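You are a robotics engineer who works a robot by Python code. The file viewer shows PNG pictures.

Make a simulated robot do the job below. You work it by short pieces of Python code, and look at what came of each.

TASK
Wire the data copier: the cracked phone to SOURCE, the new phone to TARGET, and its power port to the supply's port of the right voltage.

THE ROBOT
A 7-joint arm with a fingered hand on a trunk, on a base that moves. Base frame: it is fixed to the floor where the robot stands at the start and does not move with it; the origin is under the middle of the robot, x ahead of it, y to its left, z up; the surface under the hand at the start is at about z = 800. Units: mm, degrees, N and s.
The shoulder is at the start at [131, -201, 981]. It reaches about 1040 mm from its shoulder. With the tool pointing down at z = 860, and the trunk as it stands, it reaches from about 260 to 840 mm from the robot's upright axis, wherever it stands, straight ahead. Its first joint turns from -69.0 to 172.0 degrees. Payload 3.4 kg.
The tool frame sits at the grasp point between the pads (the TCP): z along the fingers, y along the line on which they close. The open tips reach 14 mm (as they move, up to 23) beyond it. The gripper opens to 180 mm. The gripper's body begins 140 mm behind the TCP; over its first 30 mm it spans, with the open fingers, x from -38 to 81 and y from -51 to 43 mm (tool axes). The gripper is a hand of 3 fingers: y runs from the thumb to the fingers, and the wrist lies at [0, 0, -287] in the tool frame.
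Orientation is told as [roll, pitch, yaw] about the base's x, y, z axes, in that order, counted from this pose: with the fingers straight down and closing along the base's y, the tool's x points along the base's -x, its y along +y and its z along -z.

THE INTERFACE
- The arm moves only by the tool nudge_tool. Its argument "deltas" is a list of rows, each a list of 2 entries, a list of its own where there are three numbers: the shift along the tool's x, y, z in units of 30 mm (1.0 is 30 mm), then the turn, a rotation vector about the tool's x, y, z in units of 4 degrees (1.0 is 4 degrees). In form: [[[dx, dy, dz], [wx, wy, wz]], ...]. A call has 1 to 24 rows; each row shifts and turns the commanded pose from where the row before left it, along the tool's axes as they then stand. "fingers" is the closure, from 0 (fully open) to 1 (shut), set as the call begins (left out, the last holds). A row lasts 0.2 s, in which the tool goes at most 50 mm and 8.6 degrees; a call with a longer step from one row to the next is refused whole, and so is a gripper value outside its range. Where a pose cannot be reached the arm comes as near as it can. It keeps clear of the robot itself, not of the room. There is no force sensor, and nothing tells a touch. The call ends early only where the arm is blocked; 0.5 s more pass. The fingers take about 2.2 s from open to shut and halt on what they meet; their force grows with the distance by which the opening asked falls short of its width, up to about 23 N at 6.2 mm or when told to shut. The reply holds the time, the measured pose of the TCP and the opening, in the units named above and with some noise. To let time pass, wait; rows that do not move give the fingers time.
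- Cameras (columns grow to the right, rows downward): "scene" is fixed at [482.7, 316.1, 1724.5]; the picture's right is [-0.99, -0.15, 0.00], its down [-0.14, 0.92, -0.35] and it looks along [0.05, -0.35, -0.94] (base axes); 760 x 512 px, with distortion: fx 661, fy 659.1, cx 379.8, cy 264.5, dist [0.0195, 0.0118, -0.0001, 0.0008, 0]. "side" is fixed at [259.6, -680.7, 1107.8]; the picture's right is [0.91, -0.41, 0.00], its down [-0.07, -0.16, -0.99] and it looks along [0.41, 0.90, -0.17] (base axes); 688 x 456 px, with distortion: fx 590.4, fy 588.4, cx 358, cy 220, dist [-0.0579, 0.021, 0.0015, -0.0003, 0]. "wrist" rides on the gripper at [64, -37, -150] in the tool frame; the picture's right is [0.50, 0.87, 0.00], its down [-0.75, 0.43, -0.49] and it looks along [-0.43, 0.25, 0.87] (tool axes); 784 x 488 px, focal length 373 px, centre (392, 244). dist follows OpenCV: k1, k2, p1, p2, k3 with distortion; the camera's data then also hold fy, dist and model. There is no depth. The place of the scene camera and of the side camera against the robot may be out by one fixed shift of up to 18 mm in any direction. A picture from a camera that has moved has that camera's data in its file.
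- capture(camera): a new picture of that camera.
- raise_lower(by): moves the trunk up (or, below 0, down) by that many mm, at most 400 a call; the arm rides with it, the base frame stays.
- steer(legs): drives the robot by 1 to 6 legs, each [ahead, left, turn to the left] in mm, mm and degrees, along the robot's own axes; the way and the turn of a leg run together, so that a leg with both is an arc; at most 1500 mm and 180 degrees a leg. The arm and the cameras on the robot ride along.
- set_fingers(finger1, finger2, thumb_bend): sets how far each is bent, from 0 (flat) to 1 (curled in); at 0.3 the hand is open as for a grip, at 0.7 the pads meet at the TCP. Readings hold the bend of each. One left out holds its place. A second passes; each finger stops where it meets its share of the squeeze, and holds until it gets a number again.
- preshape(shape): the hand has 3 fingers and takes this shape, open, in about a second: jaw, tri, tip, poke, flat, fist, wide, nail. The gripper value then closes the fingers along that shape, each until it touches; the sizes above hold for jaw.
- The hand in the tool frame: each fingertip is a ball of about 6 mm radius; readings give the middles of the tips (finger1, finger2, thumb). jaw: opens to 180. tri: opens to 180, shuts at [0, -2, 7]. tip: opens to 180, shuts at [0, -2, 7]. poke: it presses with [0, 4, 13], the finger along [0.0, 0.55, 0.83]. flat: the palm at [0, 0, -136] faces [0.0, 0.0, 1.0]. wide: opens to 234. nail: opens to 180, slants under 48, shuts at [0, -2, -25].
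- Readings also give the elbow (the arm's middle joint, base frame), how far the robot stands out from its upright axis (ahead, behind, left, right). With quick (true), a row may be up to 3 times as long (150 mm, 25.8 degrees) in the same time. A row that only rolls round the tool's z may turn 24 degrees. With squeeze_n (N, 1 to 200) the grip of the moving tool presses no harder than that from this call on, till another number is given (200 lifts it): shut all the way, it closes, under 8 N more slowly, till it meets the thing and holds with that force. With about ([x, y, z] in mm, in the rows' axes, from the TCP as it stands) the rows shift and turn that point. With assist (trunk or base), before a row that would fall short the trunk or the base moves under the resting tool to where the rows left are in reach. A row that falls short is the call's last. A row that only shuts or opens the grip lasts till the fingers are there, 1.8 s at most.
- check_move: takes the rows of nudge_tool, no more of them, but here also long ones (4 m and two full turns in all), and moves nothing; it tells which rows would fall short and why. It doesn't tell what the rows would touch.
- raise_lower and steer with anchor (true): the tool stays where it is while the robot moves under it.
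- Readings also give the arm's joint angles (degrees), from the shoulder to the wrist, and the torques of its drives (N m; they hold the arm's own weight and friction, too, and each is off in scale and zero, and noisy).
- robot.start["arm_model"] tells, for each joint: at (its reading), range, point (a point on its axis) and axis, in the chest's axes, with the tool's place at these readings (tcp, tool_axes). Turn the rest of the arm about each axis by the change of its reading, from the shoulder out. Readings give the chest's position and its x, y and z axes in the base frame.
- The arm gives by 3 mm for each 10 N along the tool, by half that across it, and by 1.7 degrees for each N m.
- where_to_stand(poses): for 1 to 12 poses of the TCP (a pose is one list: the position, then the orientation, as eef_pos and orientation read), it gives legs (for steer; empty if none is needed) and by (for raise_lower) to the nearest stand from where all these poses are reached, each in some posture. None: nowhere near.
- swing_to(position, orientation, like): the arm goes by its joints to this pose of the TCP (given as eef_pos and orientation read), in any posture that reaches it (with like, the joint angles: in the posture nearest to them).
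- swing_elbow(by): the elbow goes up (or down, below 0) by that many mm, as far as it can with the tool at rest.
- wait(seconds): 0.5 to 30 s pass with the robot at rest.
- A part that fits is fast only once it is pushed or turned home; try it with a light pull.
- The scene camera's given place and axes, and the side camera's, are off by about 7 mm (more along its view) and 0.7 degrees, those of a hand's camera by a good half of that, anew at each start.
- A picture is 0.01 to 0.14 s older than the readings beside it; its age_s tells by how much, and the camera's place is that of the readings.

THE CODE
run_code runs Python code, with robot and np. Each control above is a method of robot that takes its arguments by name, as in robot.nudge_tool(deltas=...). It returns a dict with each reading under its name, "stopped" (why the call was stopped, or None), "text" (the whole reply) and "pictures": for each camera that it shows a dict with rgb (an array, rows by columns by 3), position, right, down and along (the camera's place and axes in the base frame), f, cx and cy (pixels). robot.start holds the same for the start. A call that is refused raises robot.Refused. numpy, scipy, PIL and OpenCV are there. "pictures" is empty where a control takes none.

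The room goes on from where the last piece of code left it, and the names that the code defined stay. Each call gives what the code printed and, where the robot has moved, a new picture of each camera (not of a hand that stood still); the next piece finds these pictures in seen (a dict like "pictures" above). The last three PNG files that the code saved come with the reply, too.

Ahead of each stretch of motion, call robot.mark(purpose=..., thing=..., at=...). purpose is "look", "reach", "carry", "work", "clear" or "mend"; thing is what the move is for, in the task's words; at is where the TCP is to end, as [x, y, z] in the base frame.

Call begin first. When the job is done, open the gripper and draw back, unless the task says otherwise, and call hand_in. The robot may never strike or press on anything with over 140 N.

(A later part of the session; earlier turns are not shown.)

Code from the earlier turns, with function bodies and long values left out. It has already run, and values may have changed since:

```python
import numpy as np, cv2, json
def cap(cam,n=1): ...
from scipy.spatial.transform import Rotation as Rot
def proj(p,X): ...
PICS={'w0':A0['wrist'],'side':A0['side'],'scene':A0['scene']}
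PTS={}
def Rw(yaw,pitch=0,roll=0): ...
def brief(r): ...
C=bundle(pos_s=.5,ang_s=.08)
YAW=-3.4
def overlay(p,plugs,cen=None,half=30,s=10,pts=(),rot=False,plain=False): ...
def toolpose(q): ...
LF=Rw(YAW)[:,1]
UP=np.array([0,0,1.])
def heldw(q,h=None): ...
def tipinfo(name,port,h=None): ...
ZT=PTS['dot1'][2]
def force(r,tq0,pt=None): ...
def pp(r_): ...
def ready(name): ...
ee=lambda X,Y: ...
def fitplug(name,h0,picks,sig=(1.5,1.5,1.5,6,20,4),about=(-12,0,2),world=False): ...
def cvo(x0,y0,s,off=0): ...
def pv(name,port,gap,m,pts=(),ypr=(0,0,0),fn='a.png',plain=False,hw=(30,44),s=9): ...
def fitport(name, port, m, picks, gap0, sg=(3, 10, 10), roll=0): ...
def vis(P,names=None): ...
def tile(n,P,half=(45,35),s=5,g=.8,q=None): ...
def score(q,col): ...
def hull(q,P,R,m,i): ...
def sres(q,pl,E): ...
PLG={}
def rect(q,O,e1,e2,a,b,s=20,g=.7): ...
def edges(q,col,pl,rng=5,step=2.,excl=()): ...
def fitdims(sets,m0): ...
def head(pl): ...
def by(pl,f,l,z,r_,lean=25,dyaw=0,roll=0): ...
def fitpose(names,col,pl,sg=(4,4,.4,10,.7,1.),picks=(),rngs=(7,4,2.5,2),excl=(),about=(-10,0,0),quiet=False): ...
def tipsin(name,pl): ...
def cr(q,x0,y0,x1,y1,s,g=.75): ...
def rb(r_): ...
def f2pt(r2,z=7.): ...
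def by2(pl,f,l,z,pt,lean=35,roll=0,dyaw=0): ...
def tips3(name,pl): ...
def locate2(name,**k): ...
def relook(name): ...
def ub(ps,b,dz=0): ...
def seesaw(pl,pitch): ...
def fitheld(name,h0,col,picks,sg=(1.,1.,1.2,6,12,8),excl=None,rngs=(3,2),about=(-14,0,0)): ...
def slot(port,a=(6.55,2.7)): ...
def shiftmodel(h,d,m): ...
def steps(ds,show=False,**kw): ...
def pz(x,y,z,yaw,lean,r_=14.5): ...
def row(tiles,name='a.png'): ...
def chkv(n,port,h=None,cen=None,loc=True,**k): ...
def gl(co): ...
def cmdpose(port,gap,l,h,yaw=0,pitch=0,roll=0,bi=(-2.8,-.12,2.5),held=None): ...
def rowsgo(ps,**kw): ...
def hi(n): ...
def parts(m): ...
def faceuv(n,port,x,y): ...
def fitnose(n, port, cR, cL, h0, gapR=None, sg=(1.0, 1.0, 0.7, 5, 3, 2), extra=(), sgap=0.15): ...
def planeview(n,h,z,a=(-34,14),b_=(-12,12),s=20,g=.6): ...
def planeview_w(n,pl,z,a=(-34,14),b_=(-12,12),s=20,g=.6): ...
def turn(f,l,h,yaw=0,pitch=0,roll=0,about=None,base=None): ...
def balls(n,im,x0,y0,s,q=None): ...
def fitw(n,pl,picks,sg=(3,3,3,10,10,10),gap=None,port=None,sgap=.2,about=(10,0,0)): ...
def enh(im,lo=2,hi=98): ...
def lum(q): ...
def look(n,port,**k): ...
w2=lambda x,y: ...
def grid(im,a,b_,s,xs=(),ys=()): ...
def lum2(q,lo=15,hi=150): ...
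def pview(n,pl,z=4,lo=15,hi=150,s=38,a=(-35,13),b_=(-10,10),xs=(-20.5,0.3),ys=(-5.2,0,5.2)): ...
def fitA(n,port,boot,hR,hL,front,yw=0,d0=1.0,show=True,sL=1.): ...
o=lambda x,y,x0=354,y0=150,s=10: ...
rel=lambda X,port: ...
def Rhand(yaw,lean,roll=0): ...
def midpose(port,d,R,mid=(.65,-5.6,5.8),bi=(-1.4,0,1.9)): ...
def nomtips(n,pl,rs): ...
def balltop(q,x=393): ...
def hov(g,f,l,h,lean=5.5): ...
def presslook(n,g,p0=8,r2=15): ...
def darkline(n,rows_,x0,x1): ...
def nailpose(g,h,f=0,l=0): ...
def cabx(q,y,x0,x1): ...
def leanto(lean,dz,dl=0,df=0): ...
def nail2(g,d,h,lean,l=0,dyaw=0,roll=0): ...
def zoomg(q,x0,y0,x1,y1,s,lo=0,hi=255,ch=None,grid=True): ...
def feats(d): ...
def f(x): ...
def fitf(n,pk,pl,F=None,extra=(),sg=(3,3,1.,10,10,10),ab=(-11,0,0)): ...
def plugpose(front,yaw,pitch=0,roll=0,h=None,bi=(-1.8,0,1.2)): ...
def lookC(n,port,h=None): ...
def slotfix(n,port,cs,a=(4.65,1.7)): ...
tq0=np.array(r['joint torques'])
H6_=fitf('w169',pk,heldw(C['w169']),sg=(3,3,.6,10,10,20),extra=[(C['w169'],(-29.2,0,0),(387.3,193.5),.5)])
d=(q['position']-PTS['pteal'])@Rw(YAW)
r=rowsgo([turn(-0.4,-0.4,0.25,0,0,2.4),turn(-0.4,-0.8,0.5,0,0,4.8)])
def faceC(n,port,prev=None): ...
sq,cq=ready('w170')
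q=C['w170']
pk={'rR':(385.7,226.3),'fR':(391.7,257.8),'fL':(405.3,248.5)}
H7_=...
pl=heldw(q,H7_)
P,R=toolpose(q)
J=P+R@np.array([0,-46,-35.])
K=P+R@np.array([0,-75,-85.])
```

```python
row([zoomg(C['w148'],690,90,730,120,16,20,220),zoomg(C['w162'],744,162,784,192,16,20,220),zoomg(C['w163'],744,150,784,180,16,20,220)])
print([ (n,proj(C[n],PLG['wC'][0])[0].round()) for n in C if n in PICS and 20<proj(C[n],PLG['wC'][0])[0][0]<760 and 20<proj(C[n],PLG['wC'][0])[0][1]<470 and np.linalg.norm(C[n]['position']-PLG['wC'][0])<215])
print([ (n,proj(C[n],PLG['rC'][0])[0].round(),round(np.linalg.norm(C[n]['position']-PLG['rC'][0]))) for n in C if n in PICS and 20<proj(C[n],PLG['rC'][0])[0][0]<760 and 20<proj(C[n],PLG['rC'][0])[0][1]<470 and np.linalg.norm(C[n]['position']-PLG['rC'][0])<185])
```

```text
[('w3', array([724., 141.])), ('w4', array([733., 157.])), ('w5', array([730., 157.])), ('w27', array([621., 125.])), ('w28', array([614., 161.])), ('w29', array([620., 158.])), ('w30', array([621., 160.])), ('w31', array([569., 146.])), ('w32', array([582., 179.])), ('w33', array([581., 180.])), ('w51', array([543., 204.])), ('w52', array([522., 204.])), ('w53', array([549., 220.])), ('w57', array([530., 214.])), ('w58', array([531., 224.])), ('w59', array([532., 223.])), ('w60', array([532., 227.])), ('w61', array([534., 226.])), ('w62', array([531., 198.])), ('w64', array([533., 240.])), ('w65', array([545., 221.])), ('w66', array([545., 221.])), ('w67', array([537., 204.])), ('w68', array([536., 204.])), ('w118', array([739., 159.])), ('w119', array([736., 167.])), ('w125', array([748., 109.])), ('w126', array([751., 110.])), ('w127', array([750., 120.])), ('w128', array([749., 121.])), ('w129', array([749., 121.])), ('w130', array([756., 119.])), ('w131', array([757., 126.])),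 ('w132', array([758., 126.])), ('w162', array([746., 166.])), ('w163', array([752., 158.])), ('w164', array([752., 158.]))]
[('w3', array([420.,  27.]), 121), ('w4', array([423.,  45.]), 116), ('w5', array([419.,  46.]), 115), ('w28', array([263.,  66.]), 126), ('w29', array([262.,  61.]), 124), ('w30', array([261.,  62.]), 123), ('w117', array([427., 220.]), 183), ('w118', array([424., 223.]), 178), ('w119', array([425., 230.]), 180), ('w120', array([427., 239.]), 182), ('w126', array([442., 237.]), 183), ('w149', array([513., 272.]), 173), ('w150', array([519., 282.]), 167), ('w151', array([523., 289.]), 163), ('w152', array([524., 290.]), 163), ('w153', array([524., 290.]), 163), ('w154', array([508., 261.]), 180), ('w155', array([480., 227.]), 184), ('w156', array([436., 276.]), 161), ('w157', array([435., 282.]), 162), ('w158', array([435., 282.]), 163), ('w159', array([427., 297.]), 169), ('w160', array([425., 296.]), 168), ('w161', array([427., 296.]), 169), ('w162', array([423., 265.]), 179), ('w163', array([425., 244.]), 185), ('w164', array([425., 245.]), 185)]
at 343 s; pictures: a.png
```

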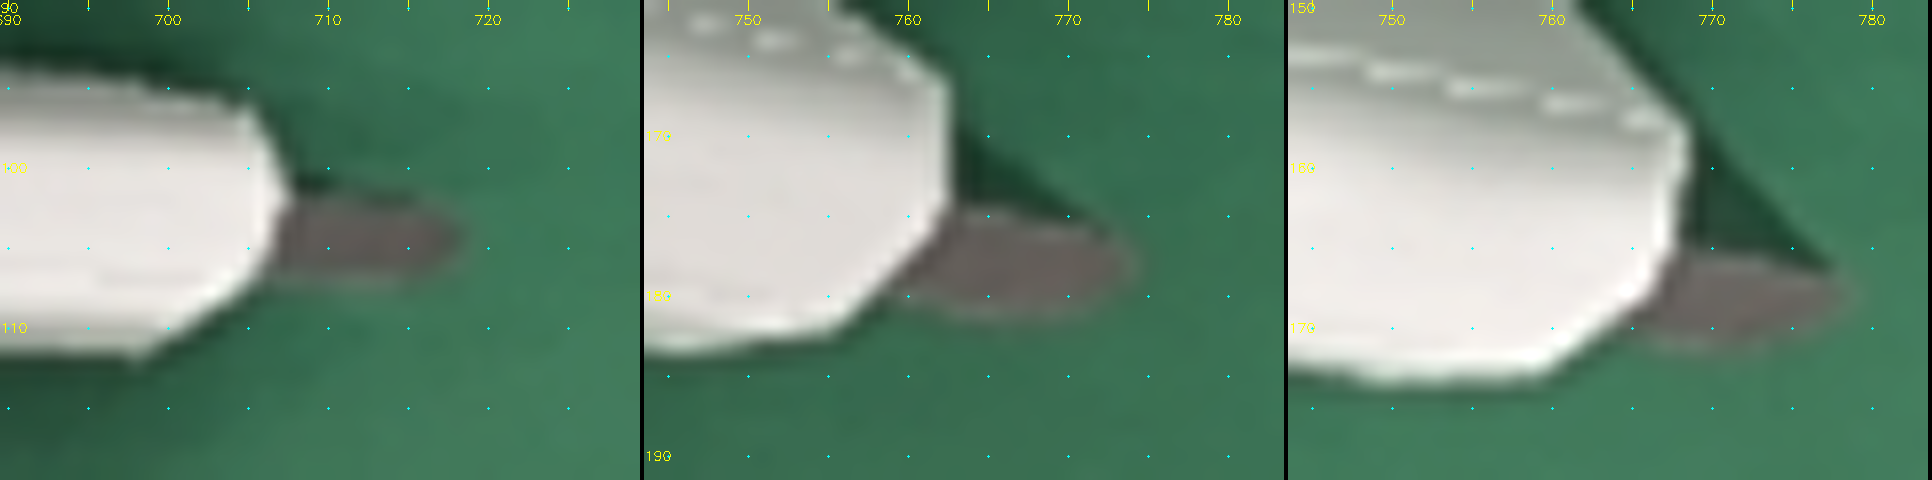

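```python
row([zoomg(C['w4'],400,20,450,80,12,20,220),zoomg(C['w29'],238,36,288,96,12,20,220),zoomg(C['w60'],512,200,562,260,12,20,240)])
```

```text
at 343 s; pictures: a.png
```

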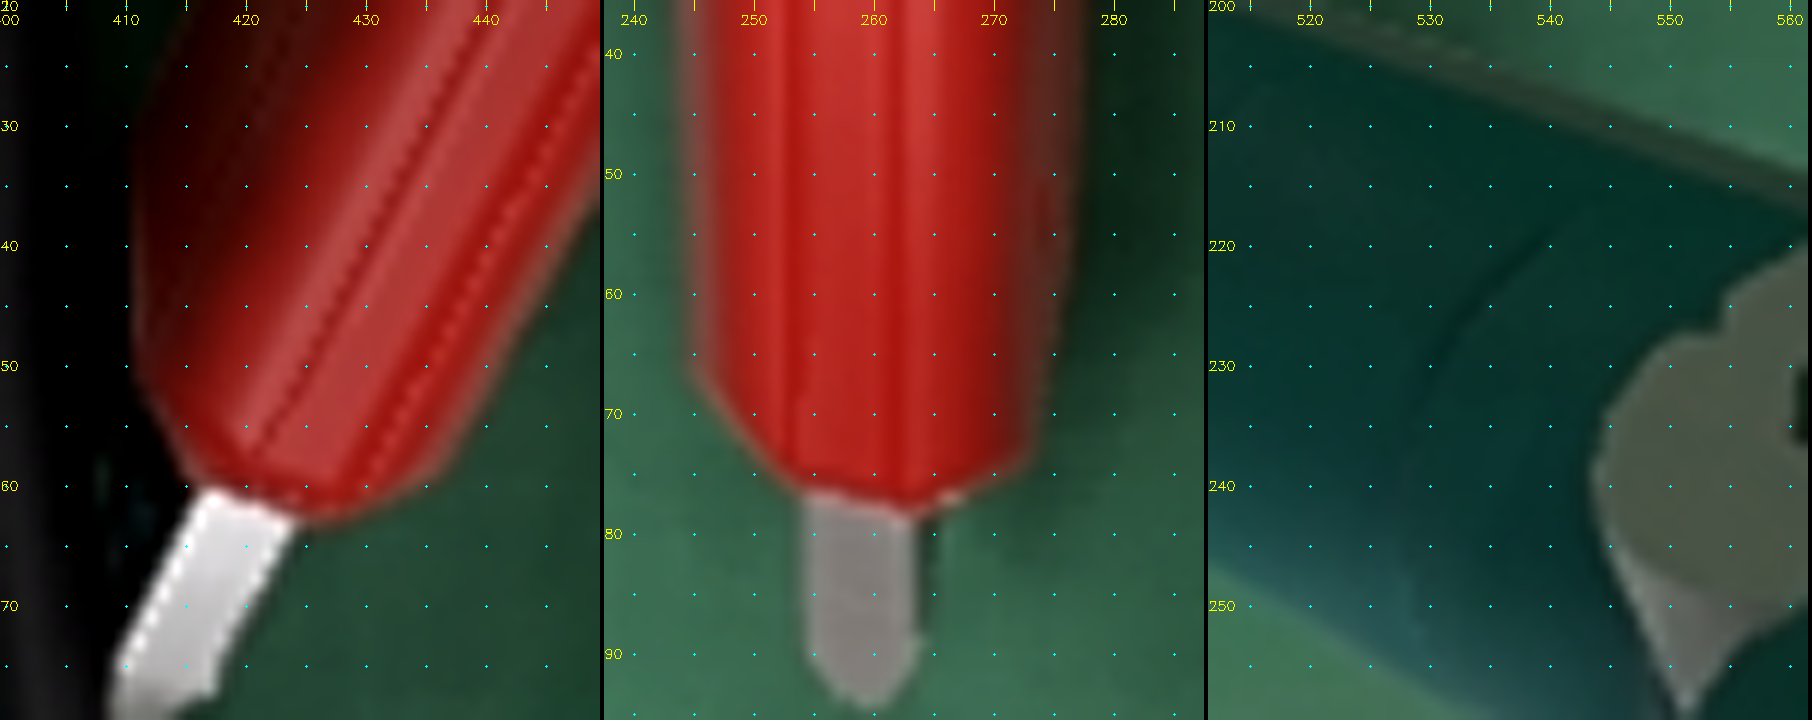

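```python
HELD=H7_
robot.mark(purpose='work',thing='red cable small plug into the new phone',at=[694,-19,824])
r=steps([(0,1.2,.4),(2.3,1.3,.4),(4.7,1.3,.3),(7,1.3,.2)]); brief(r); print('F',force(r,tq0))
faceC('w171','pteal','w170')
```

```text
{'stopped': None, 'clock': 344.2, 'eef_pos': [691.8, -20.1, 824.9], 'orientation': [38.6, 5.1, -37.0], 'bend': [0.72, 0.12, 0.48], 'fingertips': [[13.0, 3.4, -25.3], [-105.9, 61.5, -6.9], [-0.1, -10.8, -27.2]], 'joint angles': [108.3, 38.8, -65.0, 31.4, -75.3, 84.0, 120.0], 'joint torques': [28.85, -2.16, 6.84, 2.55, 1.41, -1.95, -0.09], 'elbow': [248.6, -133.4, 973.4]}
F [ 5.97  3.14 -0.45]
w171 [('psrc', 0.96, [-2.1, 0.0]), ('cCE', 0.9, [-0.7, 0.0])]
cost 8.0 n 2
w171 tool [690.81 -19.38 825.17] minus cmd [-3.99 -1.64  1.23] [ 0.06  0.23 -0.26]
tip: gap -4.87 left -1.26 up 1.38 ypr [ 5.28 -4.37 -0.75]
at 344 s; pictures: scene, wrist, side, a.png, b.png, c.png
```

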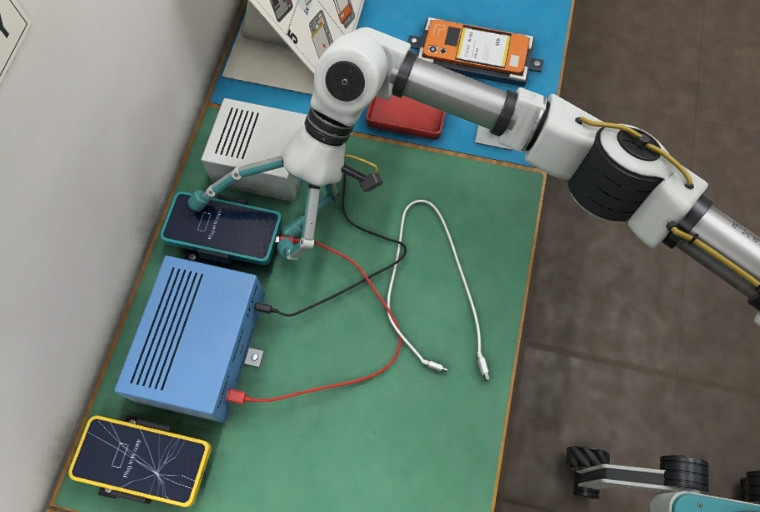

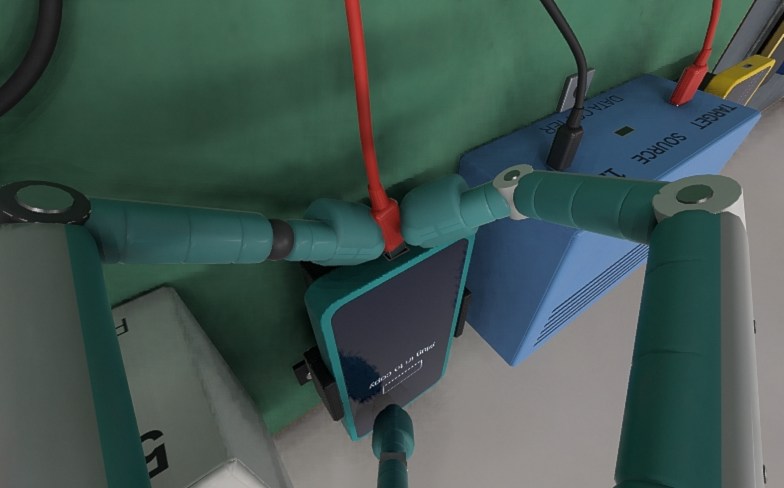

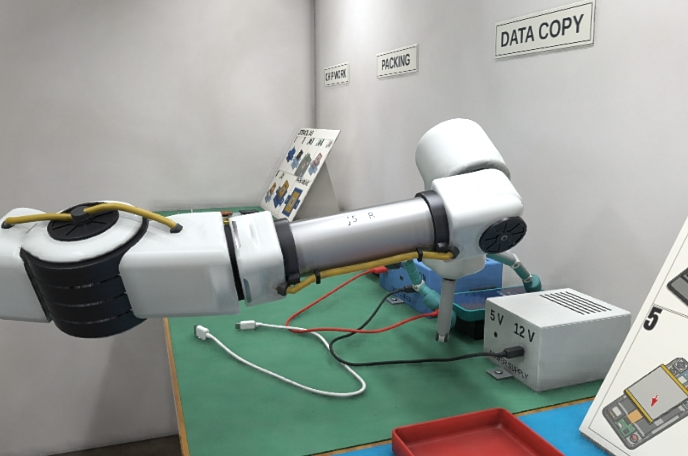

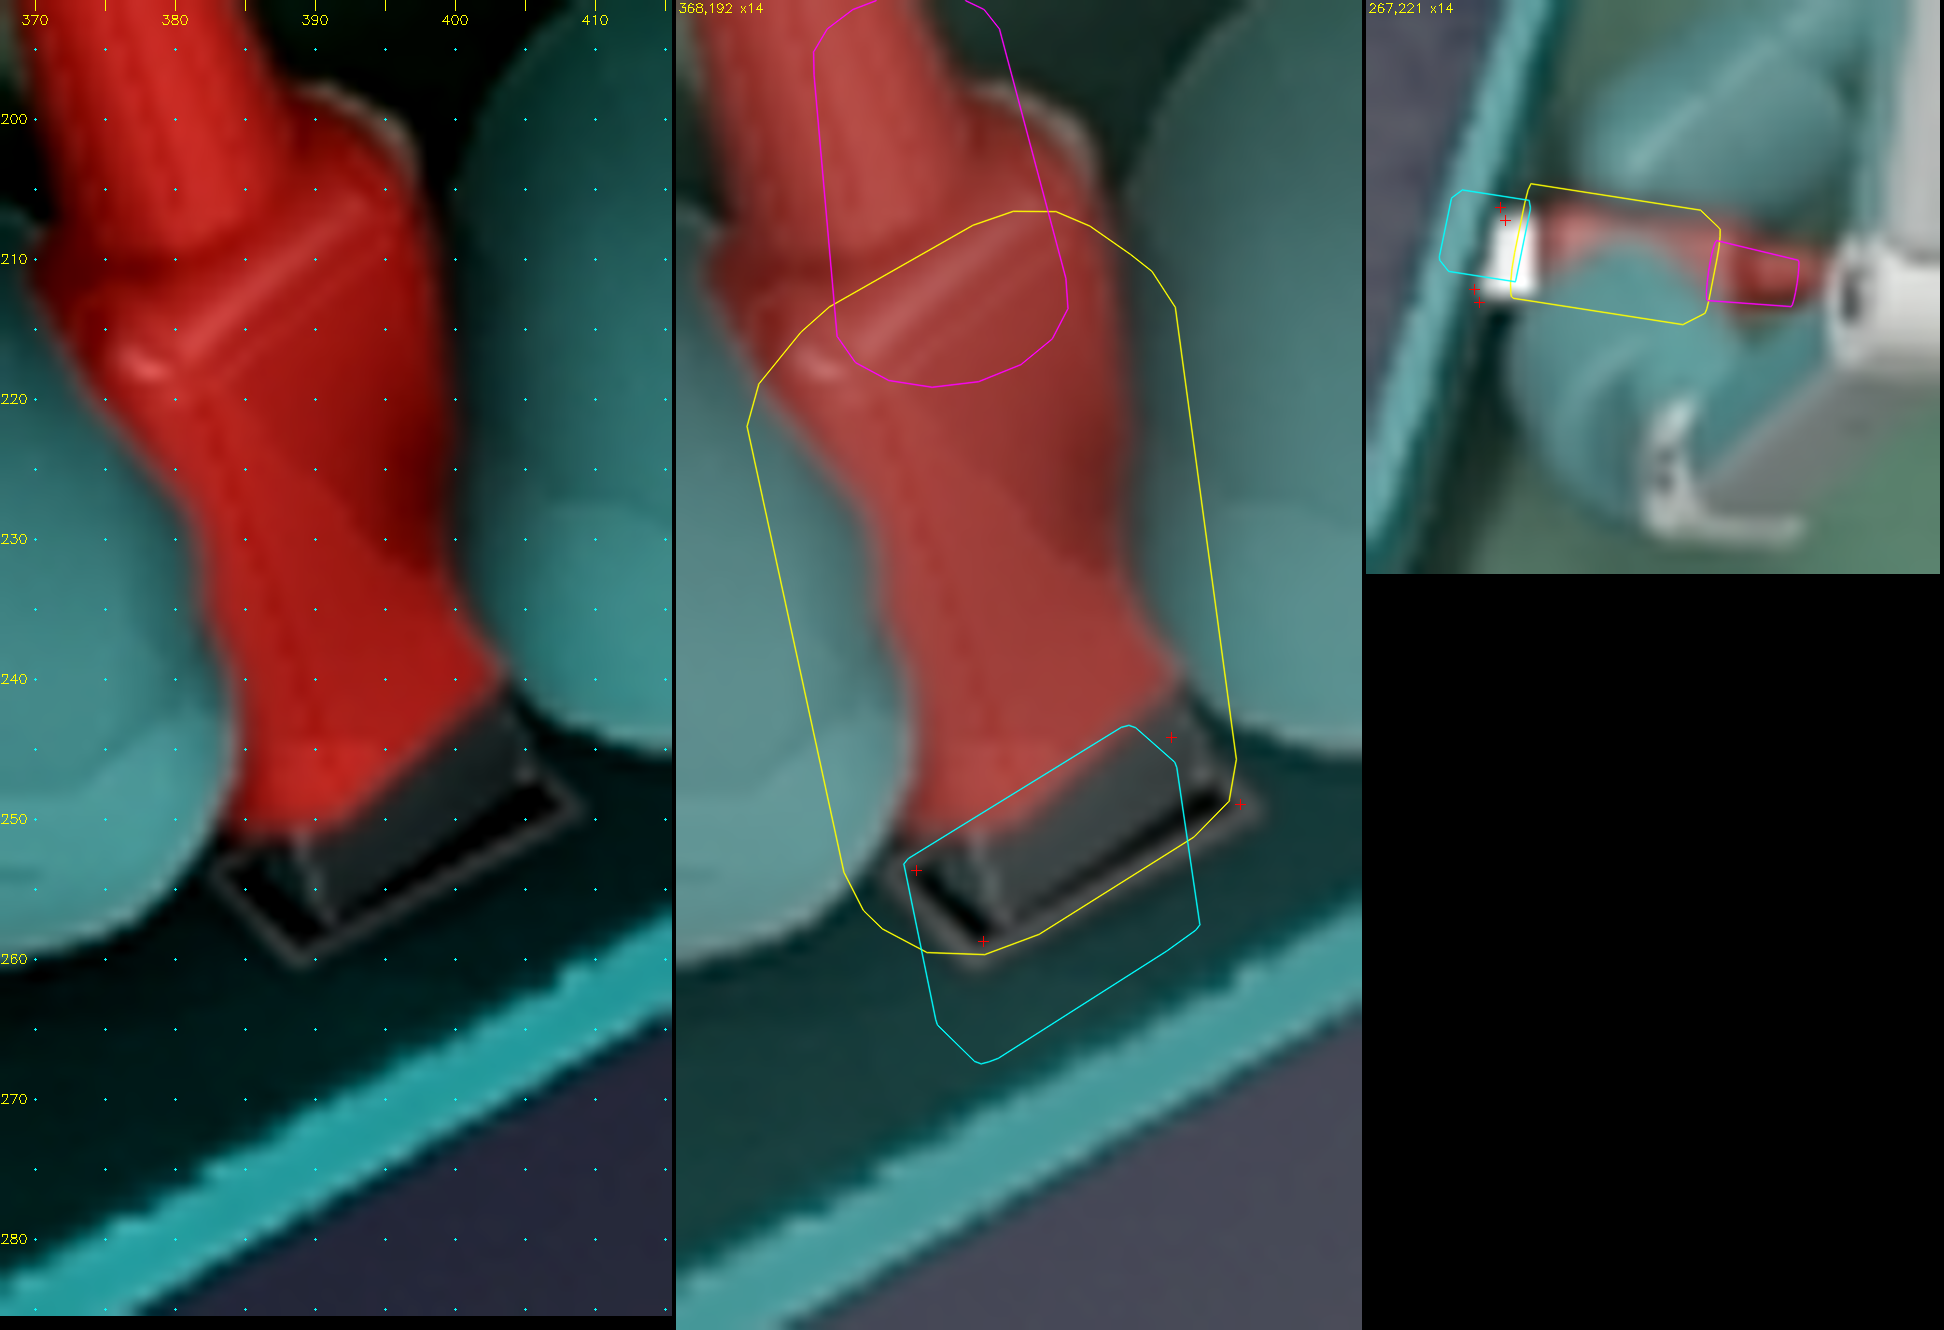

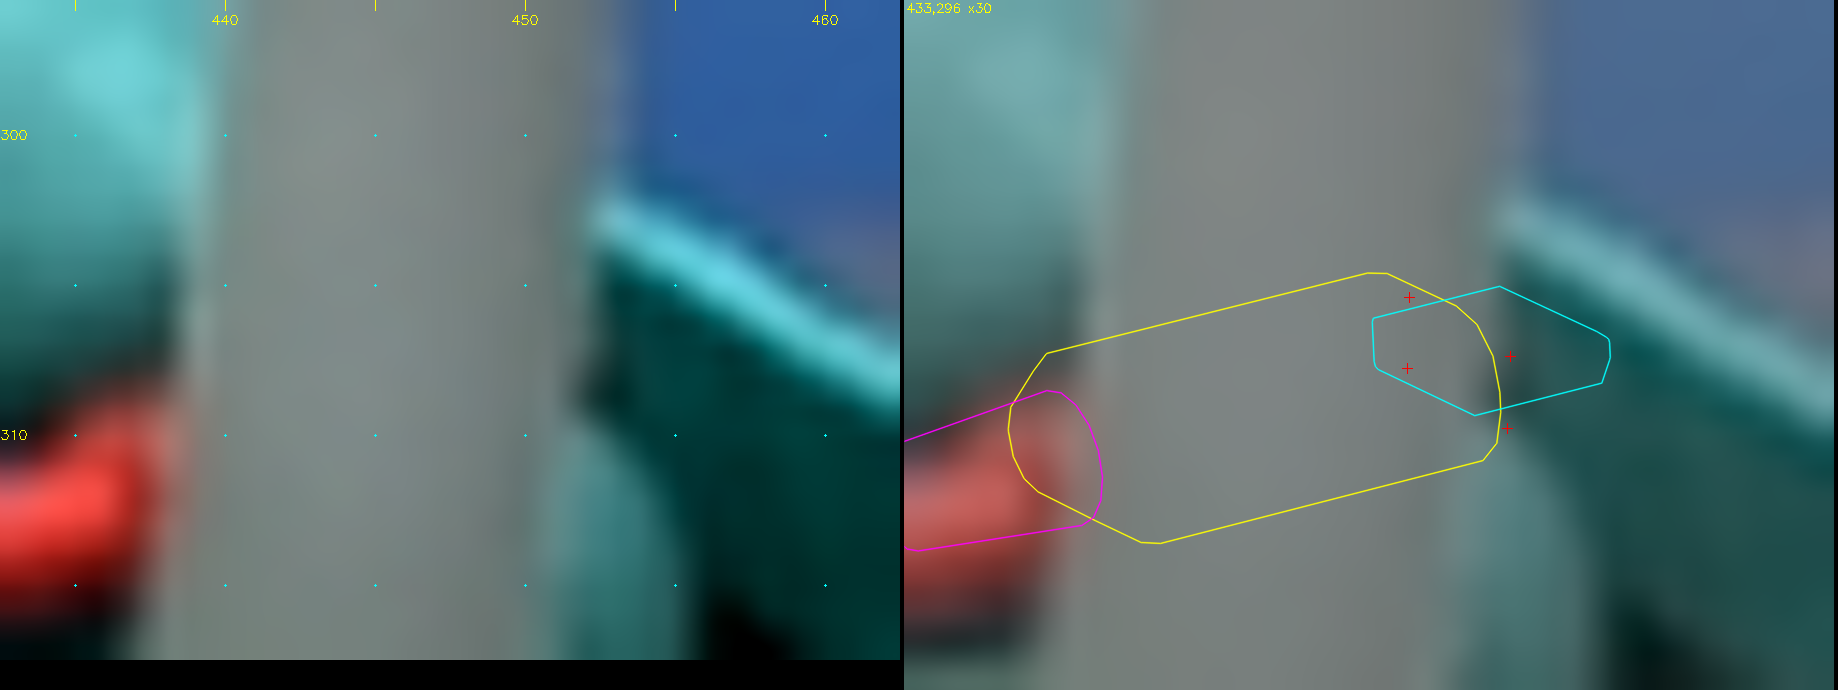

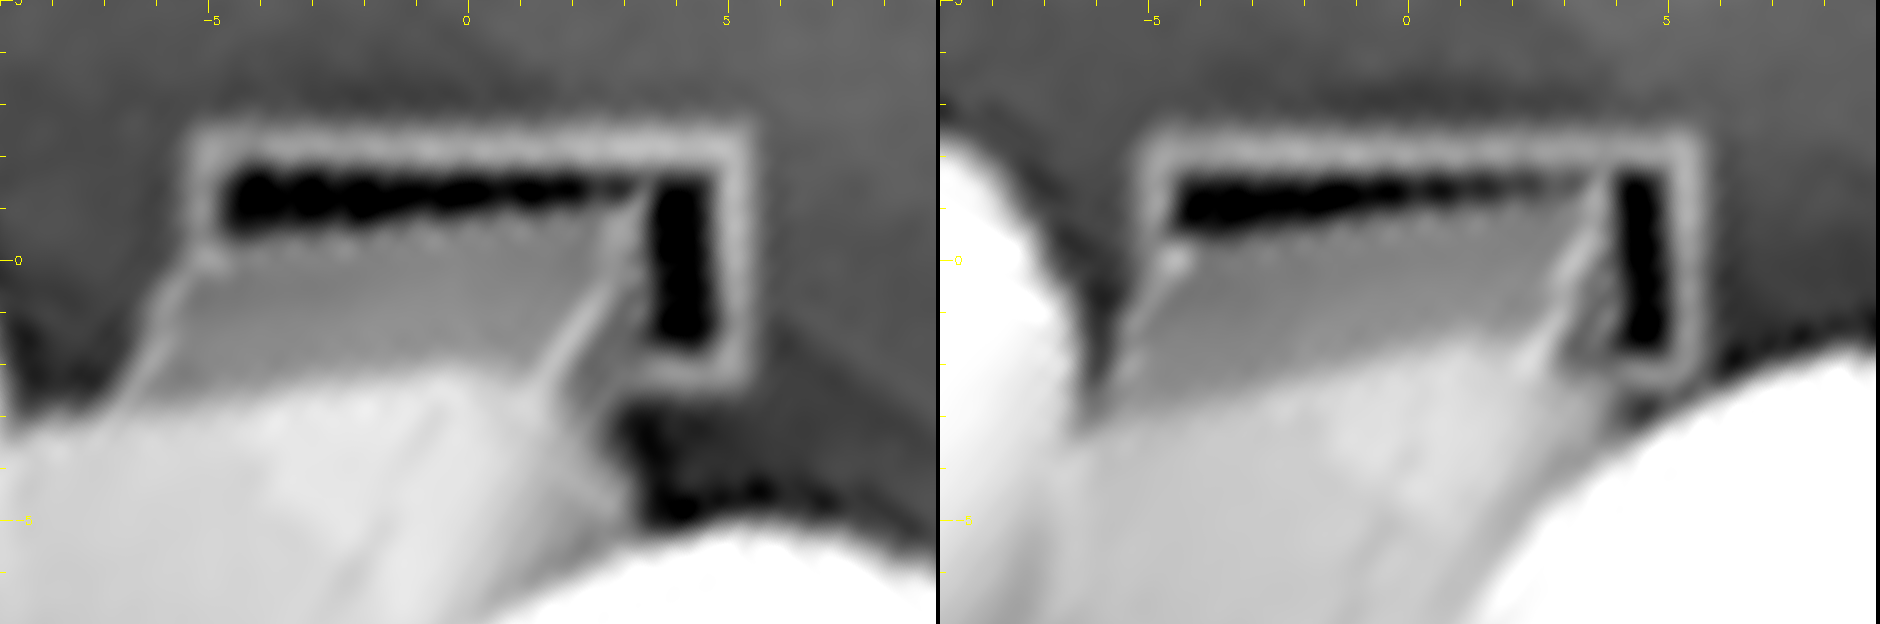

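```python
robot.mark(purpose='mend',thing='red cable small plug',at=[685,-19,824])
r=steps([(-3,0,0),(-6,0,0),(-7.8,-.3,0)]); brief(r); print('F',force(r,tq0))
faceC('w172','pteal','w171')
```

```text
{'stopped': None, 'clock': 345.4, 'eef_pos': [684.9, -18.7, 823.8], 'orientation': [38.6, 5.1, -36.6], 'bend': [0.72, 0.12, 0.48], 'fingertips': [[11.2, 5.9, -25.6], [-105.9, 61.5, -6.9], [0.3, -8.7, -27.1]], 'joint angles': [107.5, 40.3, -64.7, 34.7, -75.0, 83.8, 121.2], 'joint torques': [25.98, 1.61, 6.38, 2.57, 1.0, -0.1, -0.02], 'elbow': [243.5, -141.7, 967.5]}
F [-1.06  0.52 -0.52]
w172 [('psrc', 0.96, [-3.3, 0.3]), ('cCE', 0.9, [-1.8, 0.2]), ('cDA', 0.85, [-1.6, 0.4])]
cost 15.2 n 3
w172 tool [684.78 -17.45 824.19] minus cmd [-2.22  0.13  0.26] [-0.01  0.24  0.15]
tip: gap 1.19 left 0.37 up 0.42 ypr [ 5.7  -4.37 -0.82]
at 345 s; pictures: scene, wrist, side, a.png, b.png, c.png
```

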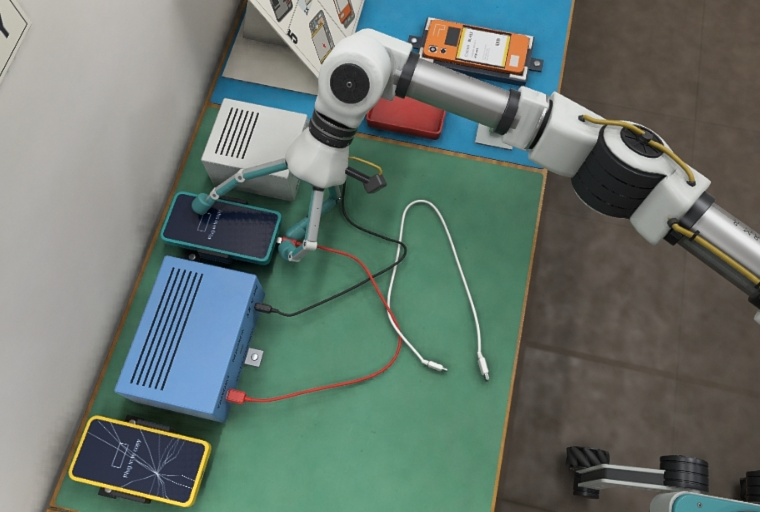

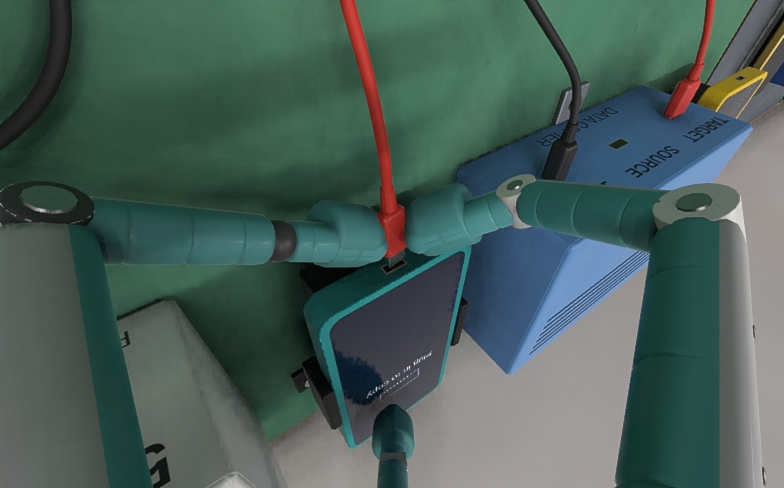

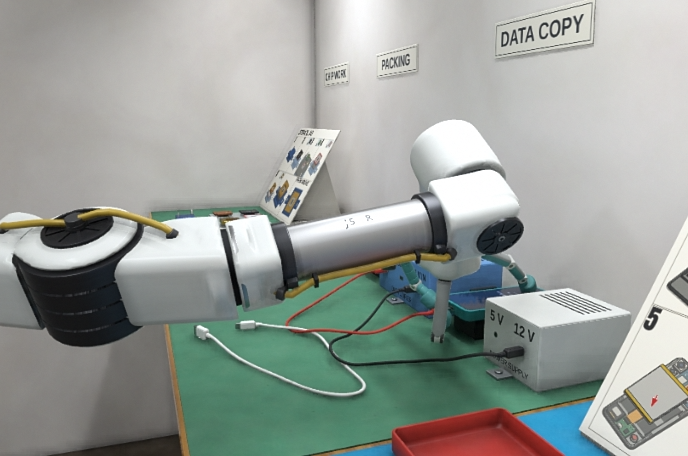

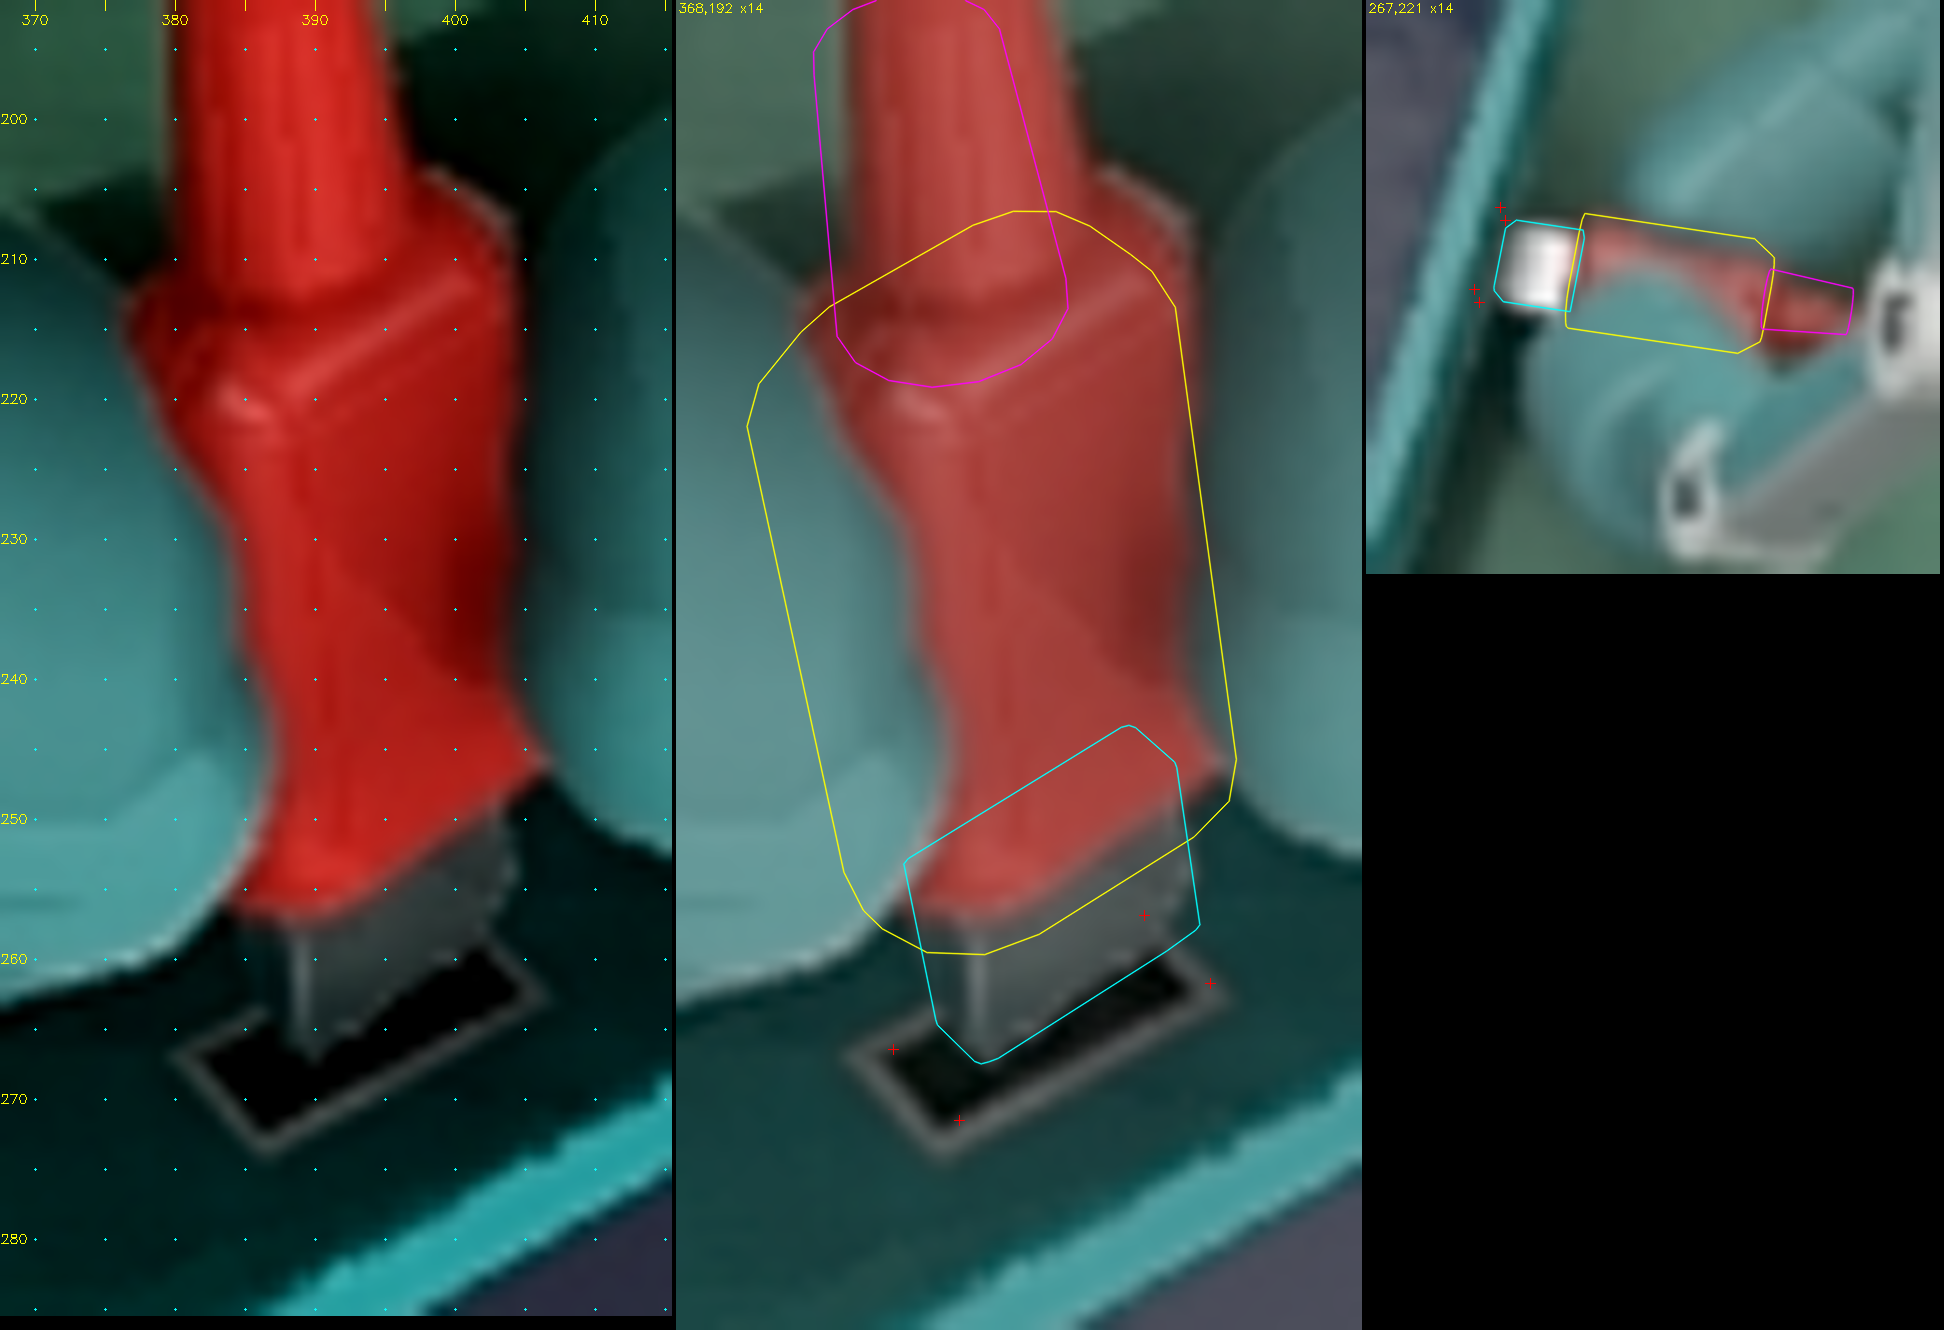

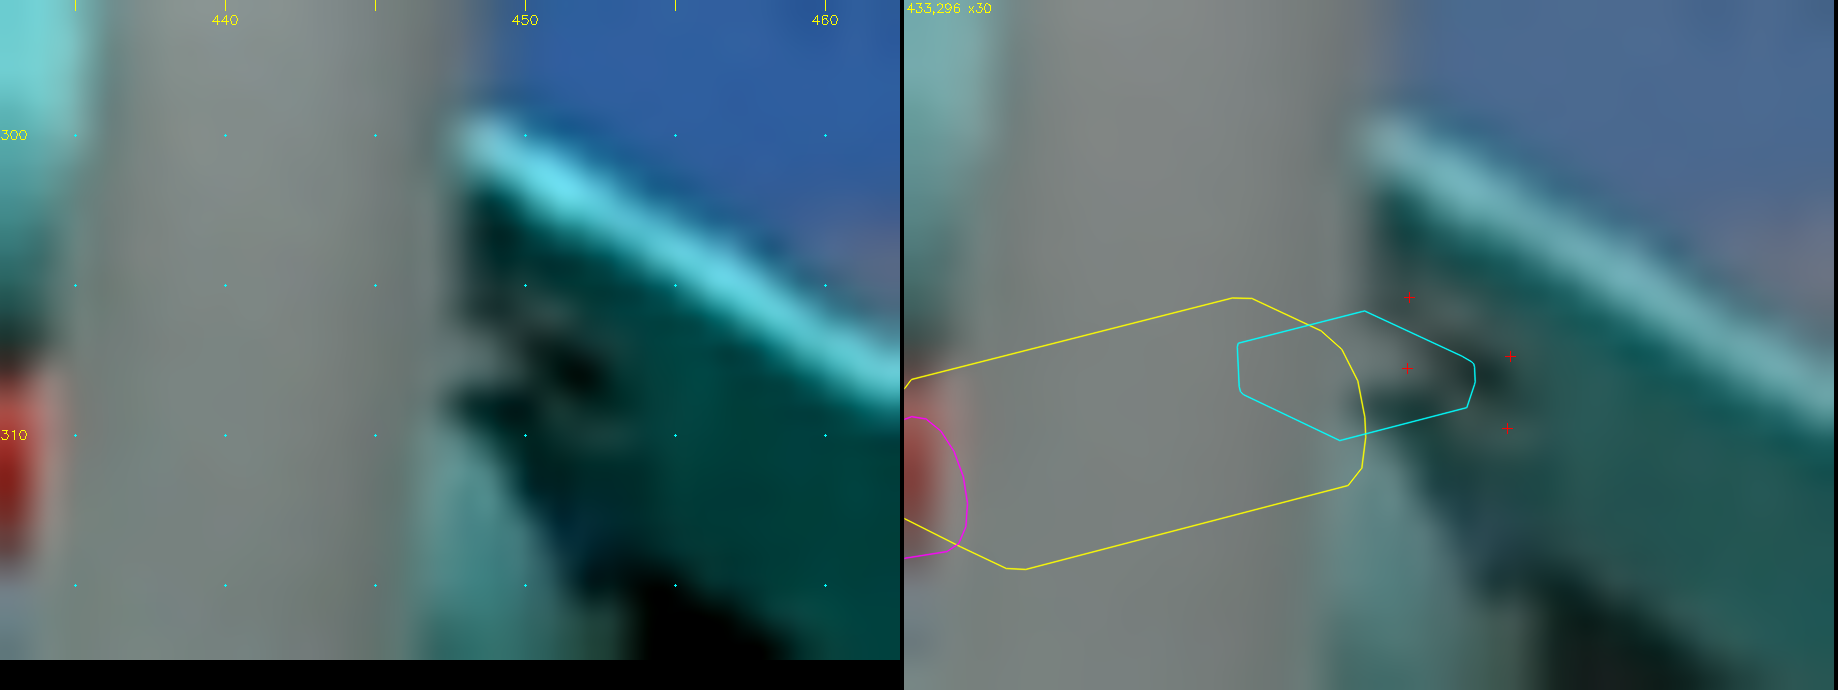

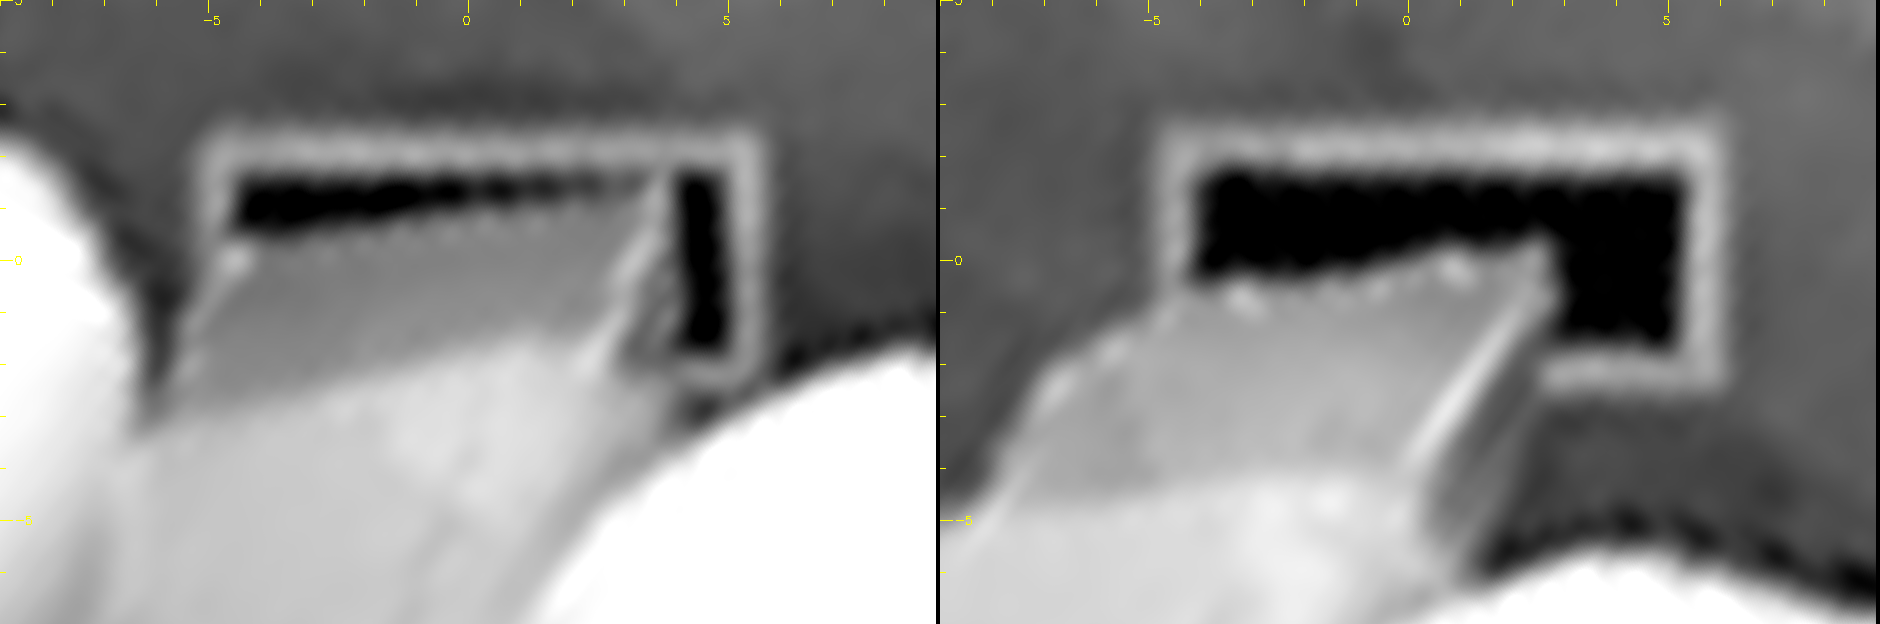

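```python
slotfix('w172','pteal',[(381.3,267.0),None,(386.6,272.3),(404.6,262.4)])
sq,cq=ready('w172'); q=C['w172']; q6=cap('wrist',8)
row([zoomg(q6,368,178,416,278,13,15,190),zoomg(sq,418,298,456,322,17,20,200),zoomg(cq,272,230,308,250,18,20,220)])
row([zoomg(q6,378,244,412,278,28,10,120),rect(lum(dict(q,rgb=q6['rgb'])),PTS['pteal'],-LF,UP,(-10,8),(-7,4),s=52,g=.6)],'b.png')
```

```text
slot px off [[-1.8, 0.5], [-1.2, 0.7], [-1.1, 0.6]]
at 345 s; pictures: a.png, b.png
```

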